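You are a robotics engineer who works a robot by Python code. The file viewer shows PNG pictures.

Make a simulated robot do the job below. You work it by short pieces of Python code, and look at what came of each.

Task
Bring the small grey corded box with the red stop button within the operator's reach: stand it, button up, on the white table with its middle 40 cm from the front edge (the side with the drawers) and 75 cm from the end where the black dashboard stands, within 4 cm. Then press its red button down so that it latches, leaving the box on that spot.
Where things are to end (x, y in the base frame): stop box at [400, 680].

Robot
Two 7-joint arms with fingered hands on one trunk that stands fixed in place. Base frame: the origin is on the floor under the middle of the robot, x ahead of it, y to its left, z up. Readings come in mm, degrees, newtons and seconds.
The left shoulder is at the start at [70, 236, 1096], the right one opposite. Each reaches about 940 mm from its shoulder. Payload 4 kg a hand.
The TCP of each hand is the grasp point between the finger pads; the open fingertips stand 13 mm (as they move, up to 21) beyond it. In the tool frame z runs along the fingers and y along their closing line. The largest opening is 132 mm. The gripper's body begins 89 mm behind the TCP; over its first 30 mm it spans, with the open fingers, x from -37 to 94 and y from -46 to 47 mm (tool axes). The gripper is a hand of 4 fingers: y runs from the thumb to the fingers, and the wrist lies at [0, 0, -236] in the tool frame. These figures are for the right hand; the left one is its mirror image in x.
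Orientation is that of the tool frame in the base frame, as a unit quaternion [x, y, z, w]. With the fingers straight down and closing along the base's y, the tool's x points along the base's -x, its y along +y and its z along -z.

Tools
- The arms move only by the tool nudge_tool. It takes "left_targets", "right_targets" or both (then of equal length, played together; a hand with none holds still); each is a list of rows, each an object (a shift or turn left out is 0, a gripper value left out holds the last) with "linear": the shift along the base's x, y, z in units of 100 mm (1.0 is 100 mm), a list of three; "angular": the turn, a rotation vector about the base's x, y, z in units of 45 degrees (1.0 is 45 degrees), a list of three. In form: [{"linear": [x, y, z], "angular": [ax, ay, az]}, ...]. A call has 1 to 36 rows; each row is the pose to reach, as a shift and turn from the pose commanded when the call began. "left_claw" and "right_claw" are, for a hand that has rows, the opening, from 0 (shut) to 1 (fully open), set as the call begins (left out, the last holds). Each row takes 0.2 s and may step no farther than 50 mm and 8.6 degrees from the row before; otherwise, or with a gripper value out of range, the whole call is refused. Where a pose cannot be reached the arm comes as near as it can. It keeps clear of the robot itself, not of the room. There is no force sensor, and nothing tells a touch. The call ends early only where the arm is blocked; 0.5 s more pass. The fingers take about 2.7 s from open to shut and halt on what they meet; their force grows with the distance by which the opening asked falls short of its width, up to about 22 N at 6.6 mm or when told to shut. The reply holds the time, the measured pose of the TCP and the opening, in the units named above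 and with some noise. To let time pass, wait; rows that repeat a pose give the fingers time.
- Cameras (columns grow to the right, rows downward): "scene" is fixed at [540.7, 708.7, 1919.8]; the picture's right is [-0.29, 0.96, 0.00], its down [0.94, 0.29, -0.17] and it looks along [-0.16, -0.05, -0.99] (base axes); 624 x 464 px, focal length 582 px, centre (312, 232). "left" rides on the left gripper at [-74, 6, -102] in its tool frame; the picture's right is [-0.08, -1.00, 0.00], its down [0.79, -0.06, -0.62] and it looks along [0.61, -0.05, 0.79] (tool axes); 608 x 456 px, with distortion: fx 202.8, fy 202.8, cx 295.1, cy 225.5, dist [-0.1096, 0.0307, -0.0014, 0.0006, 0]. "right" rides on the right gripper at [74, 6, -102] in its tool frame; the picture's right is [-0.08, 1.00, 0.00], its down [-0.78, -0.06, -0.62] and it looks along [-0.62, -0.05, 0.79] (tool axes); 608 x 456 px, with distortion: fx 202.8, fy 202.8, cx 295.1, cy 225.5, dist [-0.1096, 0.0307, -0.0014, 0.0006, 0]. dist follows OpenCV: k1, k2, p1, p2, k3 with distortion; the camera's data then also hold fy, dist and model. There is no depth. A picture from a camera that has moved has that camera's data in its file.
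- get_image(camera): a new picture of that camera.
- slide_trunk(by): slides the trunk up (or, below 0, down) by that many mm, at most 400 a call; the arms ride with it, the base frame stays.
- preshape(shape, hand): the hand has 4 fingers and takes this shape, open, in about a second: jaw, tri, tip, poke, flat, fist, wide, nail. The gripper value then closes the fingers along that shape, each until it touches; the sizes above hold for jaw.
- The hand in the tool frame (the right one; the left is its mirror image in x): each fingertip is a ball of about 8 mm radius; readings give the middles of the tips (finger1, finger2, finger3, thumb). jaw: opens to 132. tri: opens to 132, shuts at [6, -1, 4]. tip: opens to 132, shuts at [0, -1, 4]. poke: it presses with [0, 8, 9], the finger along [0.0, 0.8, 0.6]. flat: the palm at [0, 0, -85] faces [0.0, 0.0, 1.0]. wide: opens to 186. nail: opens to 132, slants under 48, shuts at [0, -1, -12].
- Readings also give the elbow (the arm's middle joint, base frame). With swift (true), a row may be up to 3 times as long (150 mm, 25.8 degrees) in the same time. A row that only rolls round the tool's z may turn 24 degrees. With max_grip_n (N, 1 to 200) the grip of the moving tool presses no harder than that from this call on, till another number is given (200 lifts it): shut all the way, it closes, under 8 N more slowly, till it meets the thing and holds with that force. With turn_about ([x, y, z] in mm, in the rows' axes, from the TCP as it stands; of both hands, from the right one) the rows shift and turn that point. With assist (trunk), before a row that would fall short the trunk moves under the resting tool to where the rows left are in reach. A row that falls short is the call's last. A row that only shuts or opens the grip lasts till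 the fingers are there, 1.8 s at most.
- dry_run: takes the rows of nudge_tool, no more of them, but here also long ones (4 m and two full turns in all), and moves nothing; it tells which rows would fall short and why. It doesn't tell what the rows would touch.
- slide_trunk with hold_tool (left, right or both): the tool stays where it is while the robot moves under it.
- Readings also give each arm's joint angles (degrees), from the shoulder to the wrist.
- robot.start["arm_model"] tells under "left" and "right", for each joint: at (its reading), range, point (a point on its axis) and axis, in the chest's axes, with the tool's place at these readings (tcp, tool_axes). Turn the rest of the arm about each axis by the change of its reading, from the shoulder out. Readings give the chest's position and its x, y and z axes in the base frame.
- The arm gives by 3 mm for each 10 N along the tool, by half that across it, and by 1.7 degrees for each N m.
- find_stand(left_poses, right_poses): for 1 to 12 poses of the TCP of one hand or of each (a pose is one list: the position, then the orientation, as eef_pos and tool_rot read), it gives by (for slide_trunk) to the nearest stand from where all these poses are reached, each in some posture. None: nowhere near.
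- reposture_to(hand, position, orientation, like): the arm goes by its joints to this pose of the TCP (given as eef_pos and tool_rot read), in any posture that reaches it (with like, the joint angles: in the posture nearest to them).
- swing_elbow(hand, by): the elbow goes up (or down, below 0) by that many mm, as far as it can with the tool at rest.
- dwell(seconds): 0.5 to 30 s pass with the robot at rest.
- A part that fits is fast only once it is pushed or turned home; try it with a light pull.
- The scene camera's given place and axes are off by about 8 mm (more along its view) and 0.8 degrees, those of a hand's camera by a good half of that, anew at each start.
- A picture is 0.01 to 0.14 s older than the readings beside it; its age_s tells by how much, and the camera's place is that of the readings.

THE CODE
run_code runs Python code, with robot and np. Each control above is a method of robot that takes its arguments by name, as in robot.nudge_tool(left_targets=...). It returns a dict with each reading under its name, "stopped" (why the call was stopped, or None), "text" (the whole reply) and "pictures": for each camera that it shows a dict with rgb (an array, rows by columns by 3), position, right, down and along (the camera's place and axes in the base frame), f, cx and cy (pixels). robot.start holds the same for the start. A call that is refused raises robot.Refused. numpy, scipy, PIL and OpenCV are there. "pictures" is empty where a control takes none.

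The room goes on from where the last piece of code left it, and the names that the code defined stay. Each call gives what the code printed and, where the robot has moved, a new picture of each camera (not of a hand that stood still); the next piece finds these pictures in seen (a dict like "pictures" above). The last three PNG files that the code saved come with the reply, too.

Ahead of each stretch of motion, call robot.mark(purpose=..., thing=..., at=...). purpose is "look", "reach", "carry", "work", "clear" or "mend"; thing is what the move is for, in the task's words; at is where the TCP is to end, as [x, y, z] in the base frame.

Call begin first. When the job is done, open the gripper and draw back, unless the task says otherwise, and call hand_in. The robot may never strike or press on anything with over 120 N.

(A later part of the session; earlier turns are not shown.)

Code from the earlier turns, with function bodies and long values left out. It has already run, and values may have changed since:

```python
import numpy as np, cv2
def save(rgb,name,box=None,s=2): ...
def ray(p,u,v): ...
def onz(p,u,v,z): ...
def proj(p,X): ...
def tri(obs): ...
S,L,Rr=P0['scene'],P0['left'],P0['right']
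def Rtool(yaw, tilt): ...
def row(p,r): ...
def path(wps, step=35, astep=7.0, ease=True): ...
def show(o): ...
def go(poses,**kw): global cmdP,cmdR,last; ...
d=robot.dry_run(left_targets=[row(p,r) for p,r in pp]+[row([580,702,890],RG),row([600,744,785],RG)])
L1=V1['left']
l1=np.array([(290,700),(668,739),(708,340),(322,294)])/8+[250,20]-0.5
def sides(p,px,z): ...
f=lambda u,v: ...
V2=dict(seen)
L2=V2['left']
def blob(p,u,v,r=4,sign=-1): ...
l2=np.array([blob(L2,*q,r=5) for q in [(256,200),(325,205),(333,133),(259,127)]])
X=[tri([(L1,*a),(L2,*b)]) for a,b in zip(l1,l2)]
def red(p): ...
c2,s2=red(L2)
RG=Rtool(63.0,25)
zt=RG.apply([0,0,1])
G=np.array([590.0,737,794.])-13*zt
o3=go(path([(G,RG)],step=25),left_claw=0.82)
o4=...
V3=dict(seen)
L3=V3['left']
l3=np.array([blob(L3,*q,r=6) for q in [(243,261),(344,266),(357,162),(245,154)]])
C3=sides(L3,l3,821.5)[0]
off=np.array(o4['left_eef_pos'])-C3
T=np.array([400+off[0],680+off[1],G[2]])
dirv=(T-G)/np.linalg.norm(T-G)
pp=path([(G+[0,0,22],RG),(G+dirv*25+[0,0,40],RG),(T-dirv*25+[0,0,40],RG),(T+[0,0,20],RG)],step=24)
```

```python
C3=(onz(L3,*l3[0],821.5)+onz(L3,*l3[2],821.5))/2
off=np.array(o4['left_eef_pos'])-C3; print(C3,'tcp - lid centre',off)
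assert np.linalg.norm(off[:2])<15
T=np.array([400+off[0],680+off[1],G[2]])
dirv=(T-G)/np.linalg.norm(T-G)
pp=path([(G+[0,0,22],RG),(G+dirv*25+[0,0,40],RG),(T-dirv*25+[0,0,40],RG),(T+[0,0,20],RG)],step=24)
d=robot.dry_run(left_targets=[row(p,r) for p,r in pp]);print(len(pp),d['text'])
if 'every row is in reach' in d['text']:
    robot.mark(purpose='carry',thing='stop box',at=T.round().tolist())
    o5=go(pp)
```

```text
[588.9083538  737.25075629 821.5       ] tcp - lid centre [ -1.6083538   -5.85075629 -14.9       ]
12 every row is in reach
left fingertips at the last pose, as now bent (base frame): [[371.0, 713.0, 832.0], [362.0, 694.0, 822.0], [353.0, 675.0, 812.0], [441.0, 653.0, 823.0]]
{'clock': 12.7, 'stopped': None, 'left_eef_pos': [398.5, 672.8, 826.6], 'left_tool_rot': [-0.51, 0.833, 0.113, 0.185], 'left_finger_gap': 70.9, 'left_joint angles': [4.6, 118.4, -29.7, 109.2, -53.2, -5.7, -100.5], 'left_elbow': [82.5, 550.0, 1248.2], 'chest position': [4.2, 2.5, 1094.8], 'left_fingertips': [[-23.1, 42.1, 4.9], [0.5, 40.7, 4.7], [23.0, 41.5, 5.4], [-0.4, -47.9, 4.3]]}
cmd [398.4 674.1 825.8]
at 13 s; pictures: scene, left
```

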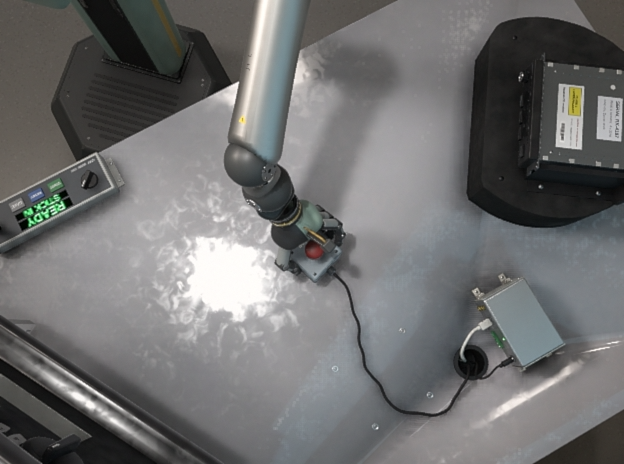

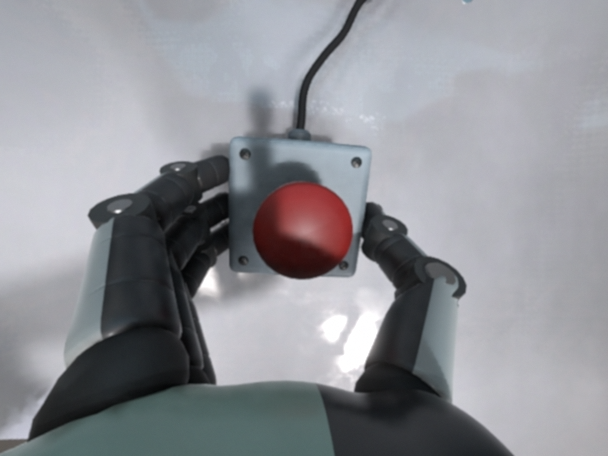

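```python
T2=T+[0,1,-1.0]
robot.mark(purpose='carry',thing='stop box',at=T2.round().tolist())
o6=go([(T2+[0,0,12],RG),(T2+[0,0,4],RG),(T2,RG)])
RP=Rtool(63,0)
UP=np.array([400,680,915.])-RP.apply([0,8,0])
robot.mark(purpose='clear',thing='stop box',at=UP.round().tolist())
o7=go([(T2,RG)],left_claw=0.8)
if o7['left_finger_gap']>95:
    o8=go(path([(T2+[-3,-6,45],RG),(UP,RP)],step=25,astep=6))
```

```text
{'clock': 13.6, 'stopped': None, 'left_eef_pos': [397.2, 674.9, 806.6], 'left_tool_rot': [-0.51, 0.833, 0.113, 0.185], 'left_finger_gap': 70.9, 'left_joint angles': [3.0, 116.2, -30.1, 108.4, -51.9, -7.9, -101.0], 'left_elbow': [87.6, 552.0, 1236.5], 'chest position': [4.3, 2.5, 1094.9], 'left_fingertips': [[-23.1, 42.1, 4.9], [0.5, 40.7, 4.7], [23.0, 41.5, 5.4], [-0.4, -47.9, 4.3]]}
cmd [398.4 675.1 804.8]
{'clock': 15.4, 'stopped': None, 'left_eef_pos': [397.6, 674.4, 806.2], 'left_tool_rot': [-0.509, 0.833, 0.113, 0.187], 'left_finger_gap': 104.7, 'left_joint angles': [2.8, 116.0, -29.9, 108.3, -51.9, -8.0, -101.0], 'left_elbow': [88.6, 553.4, 1234.3], 'chest position': [4.1, 2.2, 1094.8], 'left_fingertips': [[-22.3, 60.1, 5.3], [-0.1, 59.8, 6.5], [22.5, 60.2, 4.4], [0.1, -63.1, 3.5]]}
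cmd [398.4 675.1 804.8]
{'clock': 17.5, 'stopped': None, 'left_eef_pos': [406.0, 675.7, 915.1], 'left_tool_rot': [-0.522, 0.853, 0.002, 0.001], 'left_finger_gap': 104.7, 'left_joint angles': [-14.7, 126.7, -13.3, 79.4, -65.9, 39.9, -118.3], 'left_elbow': [152.7, 518.4, 1285.0], 'chest position': [4.4, 2.1, 1094.8], 'left_fingertips': [[-22.3, 60.1, 5.3], [-0.1, 59.8, 6.5], [22.5, 60.2, 4.4], [0.1, -63.1, 3.5]]}
cmd [407.1 676.4 915. ]
at 17 s; pictures: scene, left
```

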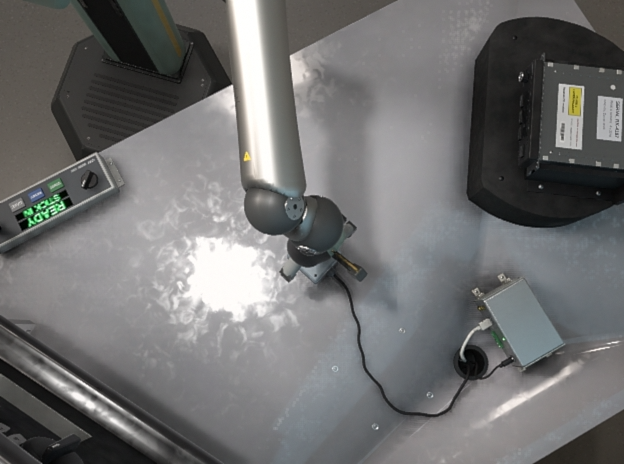

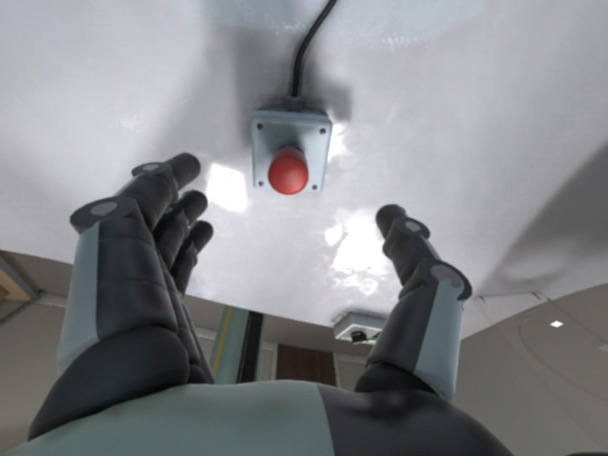

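```python
V4=dict(seen);L4=V4['left']
l4=np.array([blob(L4,*q,r=4) for q in [(261,183),(314.5,187),(322,131),(260,126)]]);print(l4)
for z in (818,821,824): print(z,sides(L4,l4,z))
save(L4['rgb'],'l4.png',box=(230,85,360,215),s=8)
c4,s4=red(L4);print(c4,s4,onz(L4,*c4,864))
robot.mark(purpose='reach',thing='red stop button',at=[407,676,880])
o9=robot.preshape(shape='poke',hand='left');print(o9['text'])
```

```text
[[260.37736352 183.06071904]
 [314.1976593  186.81772865]
 [322.21412253 130.3536864 ]
 [259.53155604 125.97442873]]
818 (array([401.1, 682.1, 818. ]), array([59. , 59.2, 58.6, 58.8]), array([ -27. ,   63.1,  153.4, -117.3]))
821 (array([401.7, 683. , 821. ]), array([58.1, 58.4, 57.7, 57.9]), array([ -27. ,   63.1,  153.4, -117.3]))
824 (array([402.2, 684. , 824. ]), array([57.2, 57.5, 56.8, 57. ]), array([ -27. ,   63.1,  153.4, -117.3]))
[288.12962963 175.37457912] [ 269  156   39   39 1188] [402.60709337 683.83619968 864.        ]
clock: 19.1
left_eef_pos: [406.5, 675.8, 915.0]
left_tool_rot: [-0.522, 0.853, 0.002, 0.002]
left_finger_gap: 0.1
left_shape: poke
left_fingertips: [[-23.3, 7.9, -30.6], [0.5, 10.1, -30.4], [23.0, 8.8, -30.7], [-0.3, 3.9, 4.1]]
left_joint angles: [-14.8, 126.7, -13.2, 79.4, -65.8, 39.8, -118.2]
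left_elbow: [152.7, 518.4, 1285.0]
right_eef_pos: [559.5, 38.9, 1077.5]
right_tool_rot: [-0.001, 1.0, -0.002, -0.001]
right_finger_gap: 132.0
right_shape: jaw
right_fingertips: [[23.1, 73.8, 4.6], [0.5, 73.4, 5.7], [-23.4, 74.3, 4.6], [0.3, -74.8, 4.4]]
right_joint angles: [138.6, -14.2, -129.2, 55.0, -83.9, 66.5, 54.7]
right_elbow: [305.9, -128.5, 1330.1]
trunk travel left (down, up): [-575.0, 365.0]
chest position: [4.4, 2.2, 1094.8]
chest axes: [[1.0, 0.0, -0.0031], [0.0, 1.0, -0.0026], [0.0031, 0.0026, 1.0]]
at 19 s; pictures: scene, left, l4.png
```

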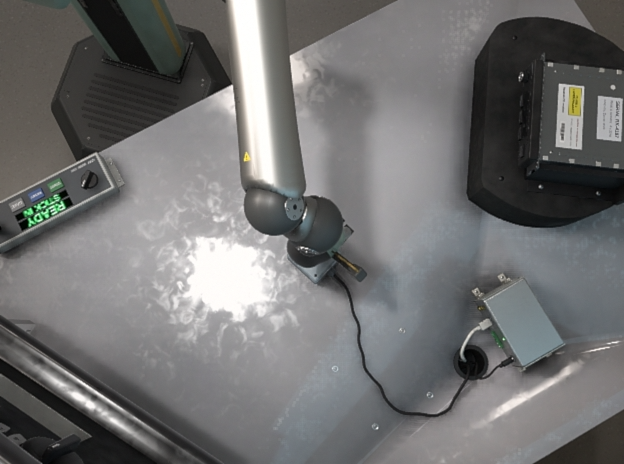

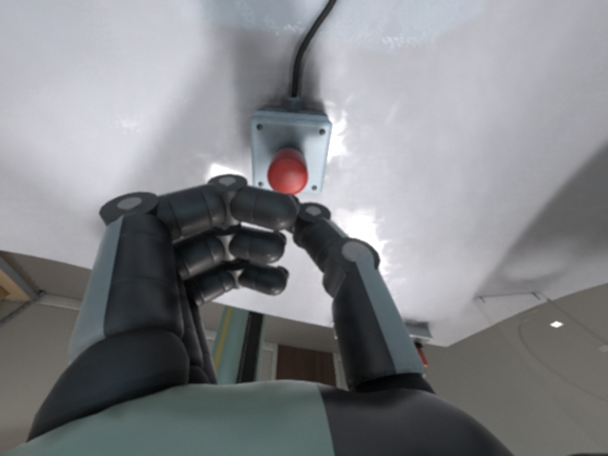

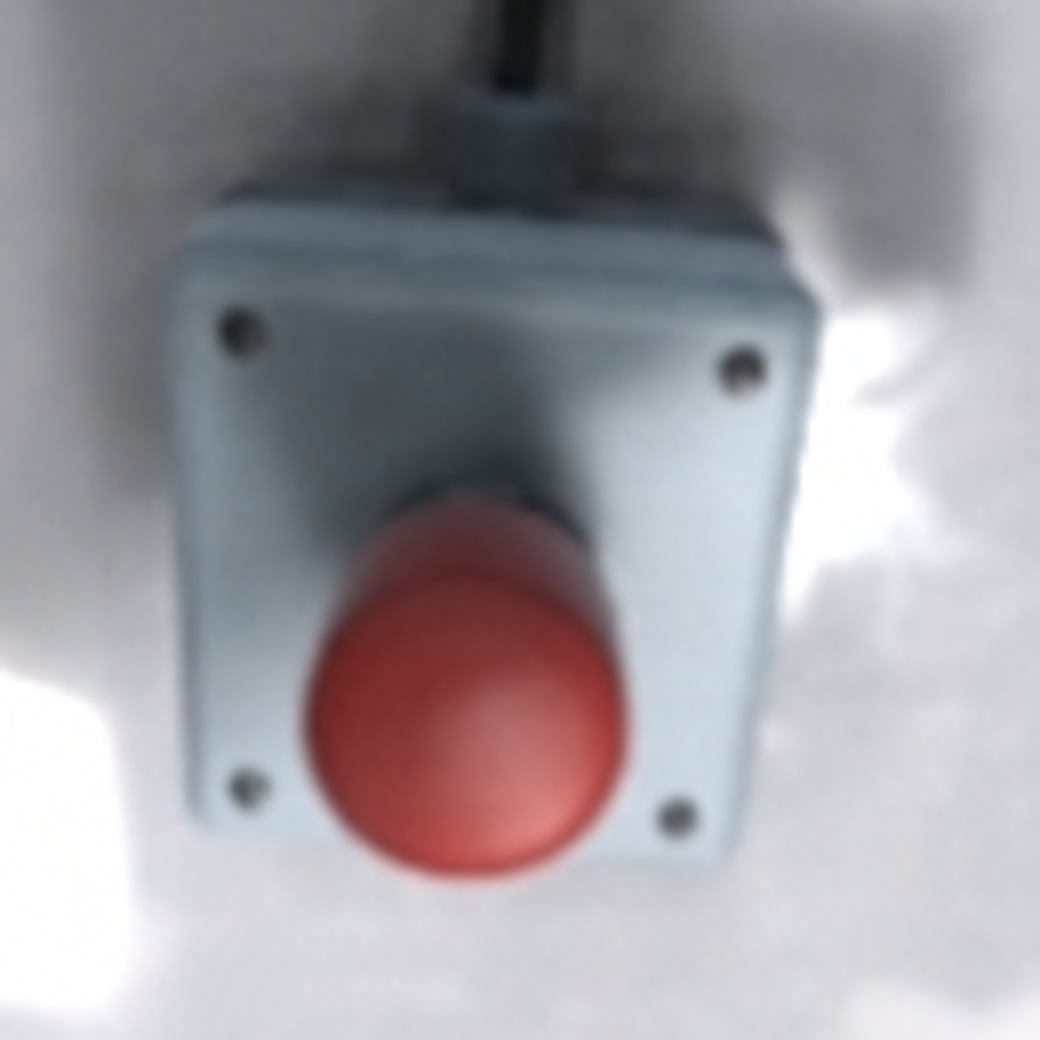

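```python
B=np.array([401.5,682,0.])-RP.apply([0,5,0])+[0.6,0.5,0]
robot.mark(purpose='work',thing='red stop button',at=[round(B[0]),round(B[1]),865])
o10=go([(B+[0,0,z],RP) for z in (907,895,886,881,877,873,869,865)])
```

```text
{'clock': 21.1, 'stopped': None, 'left_eef_pos': [406.8, 679.5, 869.0], 'left_tool_rot': [-0.521, 0.854, 0.002, 0.002], 'left_finger_gap': 0.1, 'left_joint angles': [-17.4, 122.7, -12.9, 80.4, -62.0, 35.5, -116.1], 'left_elbow': [154.4, 530.0, 1261.0], 'chest position': [2.6, 2.4, 1095.1], 'left_fingertips': [[-22.9, 11.4, -32.7], [0.6, 11.1, -32.3], [23.1, 11.3, -33.5], [0.1, 2.4, 1.2]]}
cmd [406.6 680.2 865. ]
at 21 s; pictures: scene, left
```

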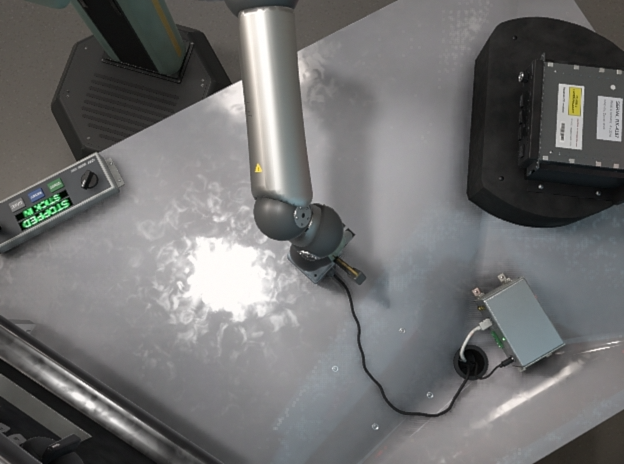

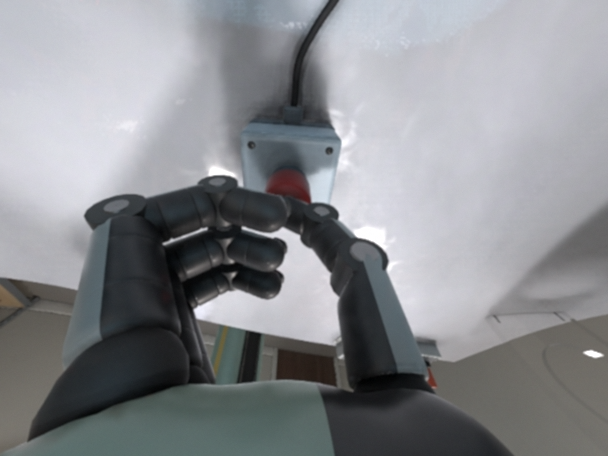

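```python
robot.mark(purpose='clear',thing='red stop button',at=UP.round().tolist())
o11=go([(B+[0,0,872],RP),(B+[0,0,886],RP),((B+[0,0,890]+UP)/2+[0,0,3],RP),(UP,RP)])
L5=robot.get_image(camera='left')['pictures']['left'];S5=robot.get_image(camera='scene')['pictures']['scene']
a=np.hstack([L4['rgb'][85:215,240:340],L5['rgb'][85:215,240:340]])
save(a,'cmp.png',s=7)
save(S5['rgb'],'panel.png',box=(0,150,130,260),s=6)
print(red(L4),red(L5))
```

```text
{'clock': 22.4, 'stopped': None, 'left_eef_pos': [405.8, 676.6, 915.7], 'left_tool_rot': [-0.522, 0.853, 0.003, 0.001], 'left_finger_gap': 0.1, 'left_joint angles': [-14.7, 127.1, -13.9, 79.6, -65.1, 40.2, -117.9], 'left_elbow': [151.2, 514.9, 1284.6], 'chest position': [3.6, 2.6, 1095.5], 'left_fingertips': [[-22.9, 11.4, -32.7], [0.6, 11.1, -32.3], [23.1, 11.3, -33.5], [-0.5, -1.0, 3.6]]}
cmd [407.1 676.4 915. ]
(array([288.12962963, 175.37457912]), array([ 269,  156,   39,   39, 1188], dtype=int32)) (array([288.36785714, 173.0625    ]), array([ 270,  155,   38,   37, 1120], dtype=int32))
at 22 s; pictures: scene, left, cmp.png, panel.png
```

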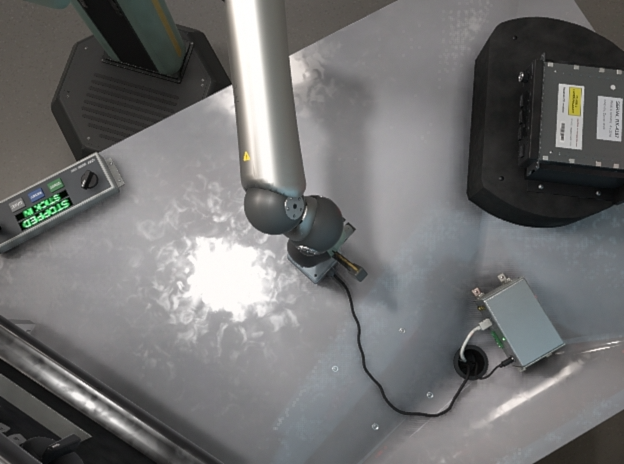

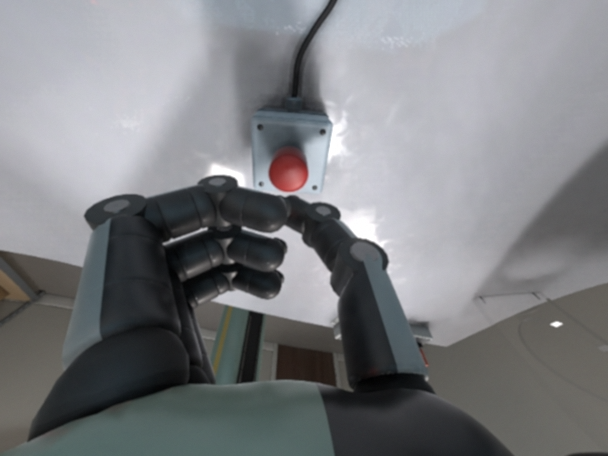

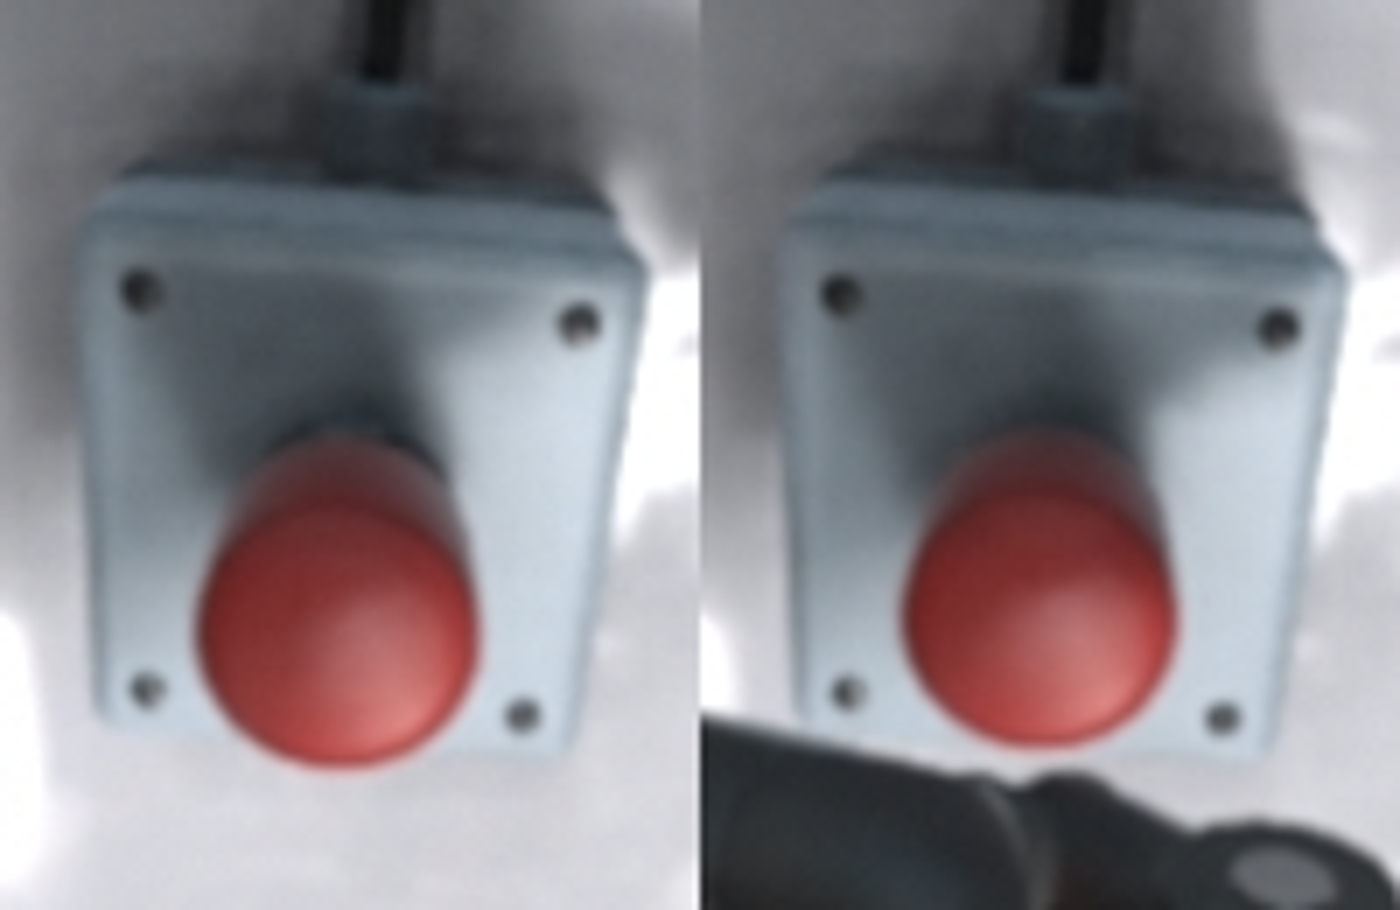

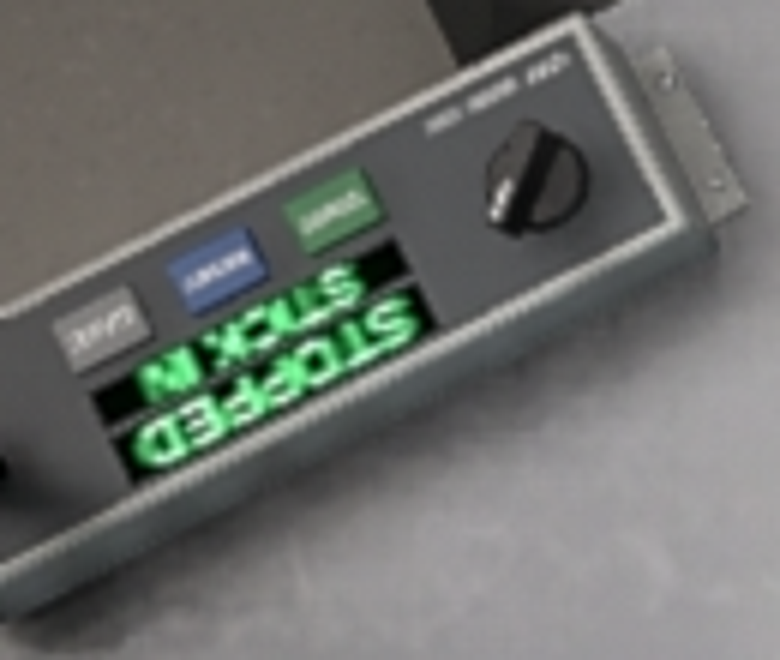

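```python
END=np.array([375,550,1000.])
pp=path([(END,RP)],step=35)
d=robot.dry_run(left_targets=[row(p,r) for p,r in pp]);print(d['text'])
if 'every row is in reach' in d['text']:
    robot.mark(purpose='clear',thing='stop box',at=END.tolist())
    o12=go(pp)
    o13=robot.preshape(shape='jaw',hand='left');show(o13)
    S6=robot.get_image(camera='scene')['pictures']['scene'];L6=robot.get_image(camera='left')['pictures']['left']
    save(S6['rgb'],'final.png',s=2)
    m=dict(S6);m['rgb']=S6['rgb'].copy()
    c6,_=red(S6);c0,_=red(S)
    print('scene: button now',onz(S6,*c6,859),'at start',onz(S,*c0,865),'-> corrected',onz(S6,*c6,859)-onz(S,*c0,865)+[590.4,737,0])
```

```text
every row is in reach
left fingertips at the last pose, as now bent (base frame): [[375.0, 575.0, 1034.0], [365.0, 554.0, 1034.0], [354.0, 534.0, 1034.0], [375.0, 549.0, 997.0]]
{'clock': 24.3, 'stopped': None, 'left_eef_pos': [372.6, 550.8, 1001.1], 'left_tool_rot': [-0.522, 0.853, 0.001, 0.001], 'left_finger_gap': 0.1, 'left_joint angles': [5.7, 134.1, -10.5, 104.3, -74.0, 41.3, -103.2], 'left_elbow': [77.3, 491.1, 1333.2], 'chest position': [3.3, 2.2, 1096.0], 'left_fingertips': [[-22.9, 11.4, -32.7], [0.6, 11.1, -32.3], [23.1, 11.3, -33.5], [-0.5, -1.0, 3.6]]}
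cmd [ 375.  550. 1000.]
{'clock': 25.2, 'stopped': None, 'left_eef_pos': [373.1, 550.4, 1001.0], 'left_tool_rot': [-0.522, 0.853, 0.0, 0.0], 'left_finger_gap': 130.1, 'left_joint angles': [5.5, 134.1, -10.4, 104.2, -74.0, 41.4, -103.1], 'left_elbow': [77.7, 488.2, 1334.4], 'chest position': [3.3, 2.2, 1096.0], 'left_fingertips': [[-23.3, 69.8, 6.3], [0.4, 69.6, 6.6], [22.4, 68.8, 5.8], [0.3, -69.7, 6.1]]}
scene: button now [396.22400824 668.27096813 859.        ] at start [583.96292126 728.10073217 865.        ] -> corrected [402.66108698 677.17023596  -6.        ]
at 25 s; pictures: scene, left, final.png
```

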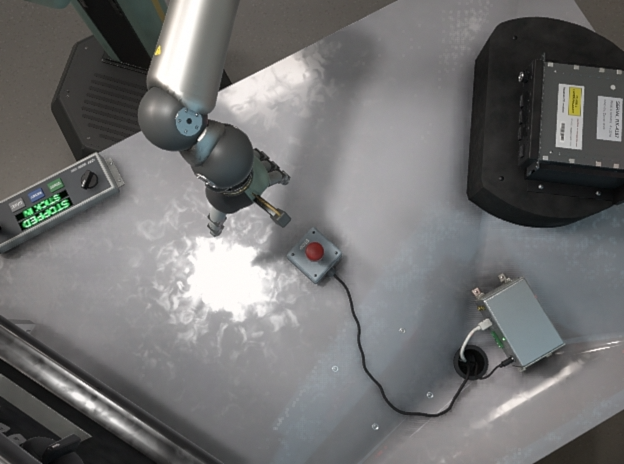

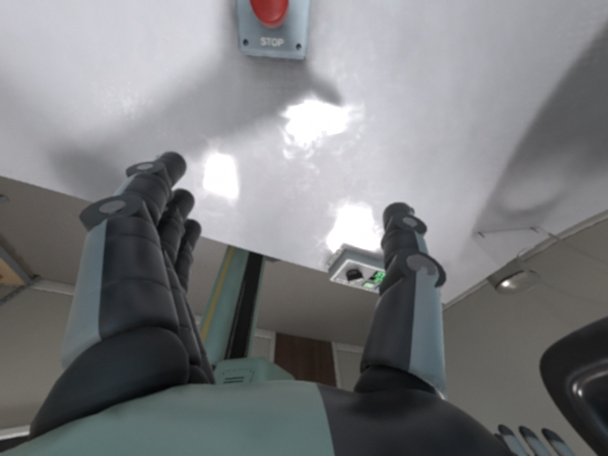

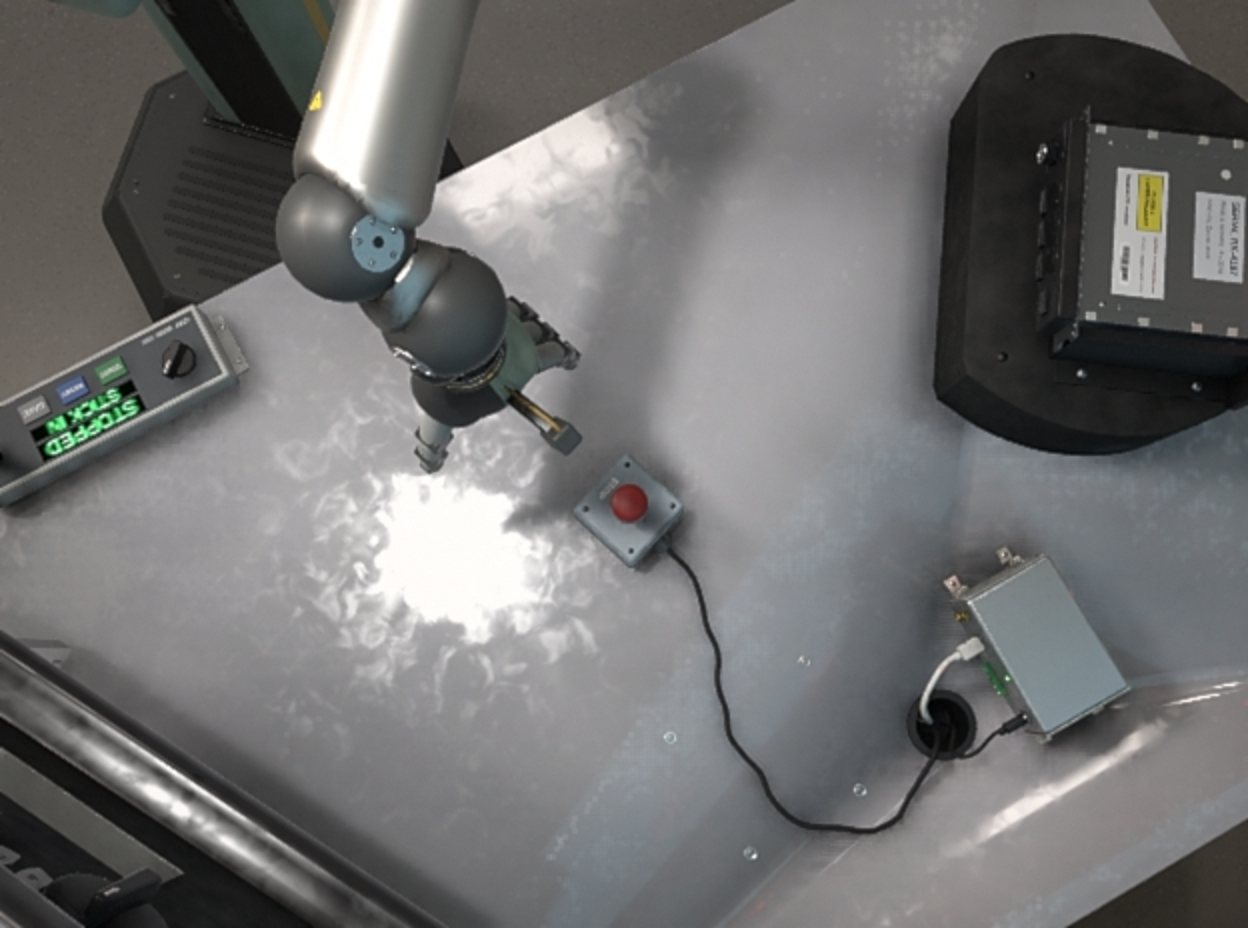

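Request:
hand_in()

```text
Handed in.
```

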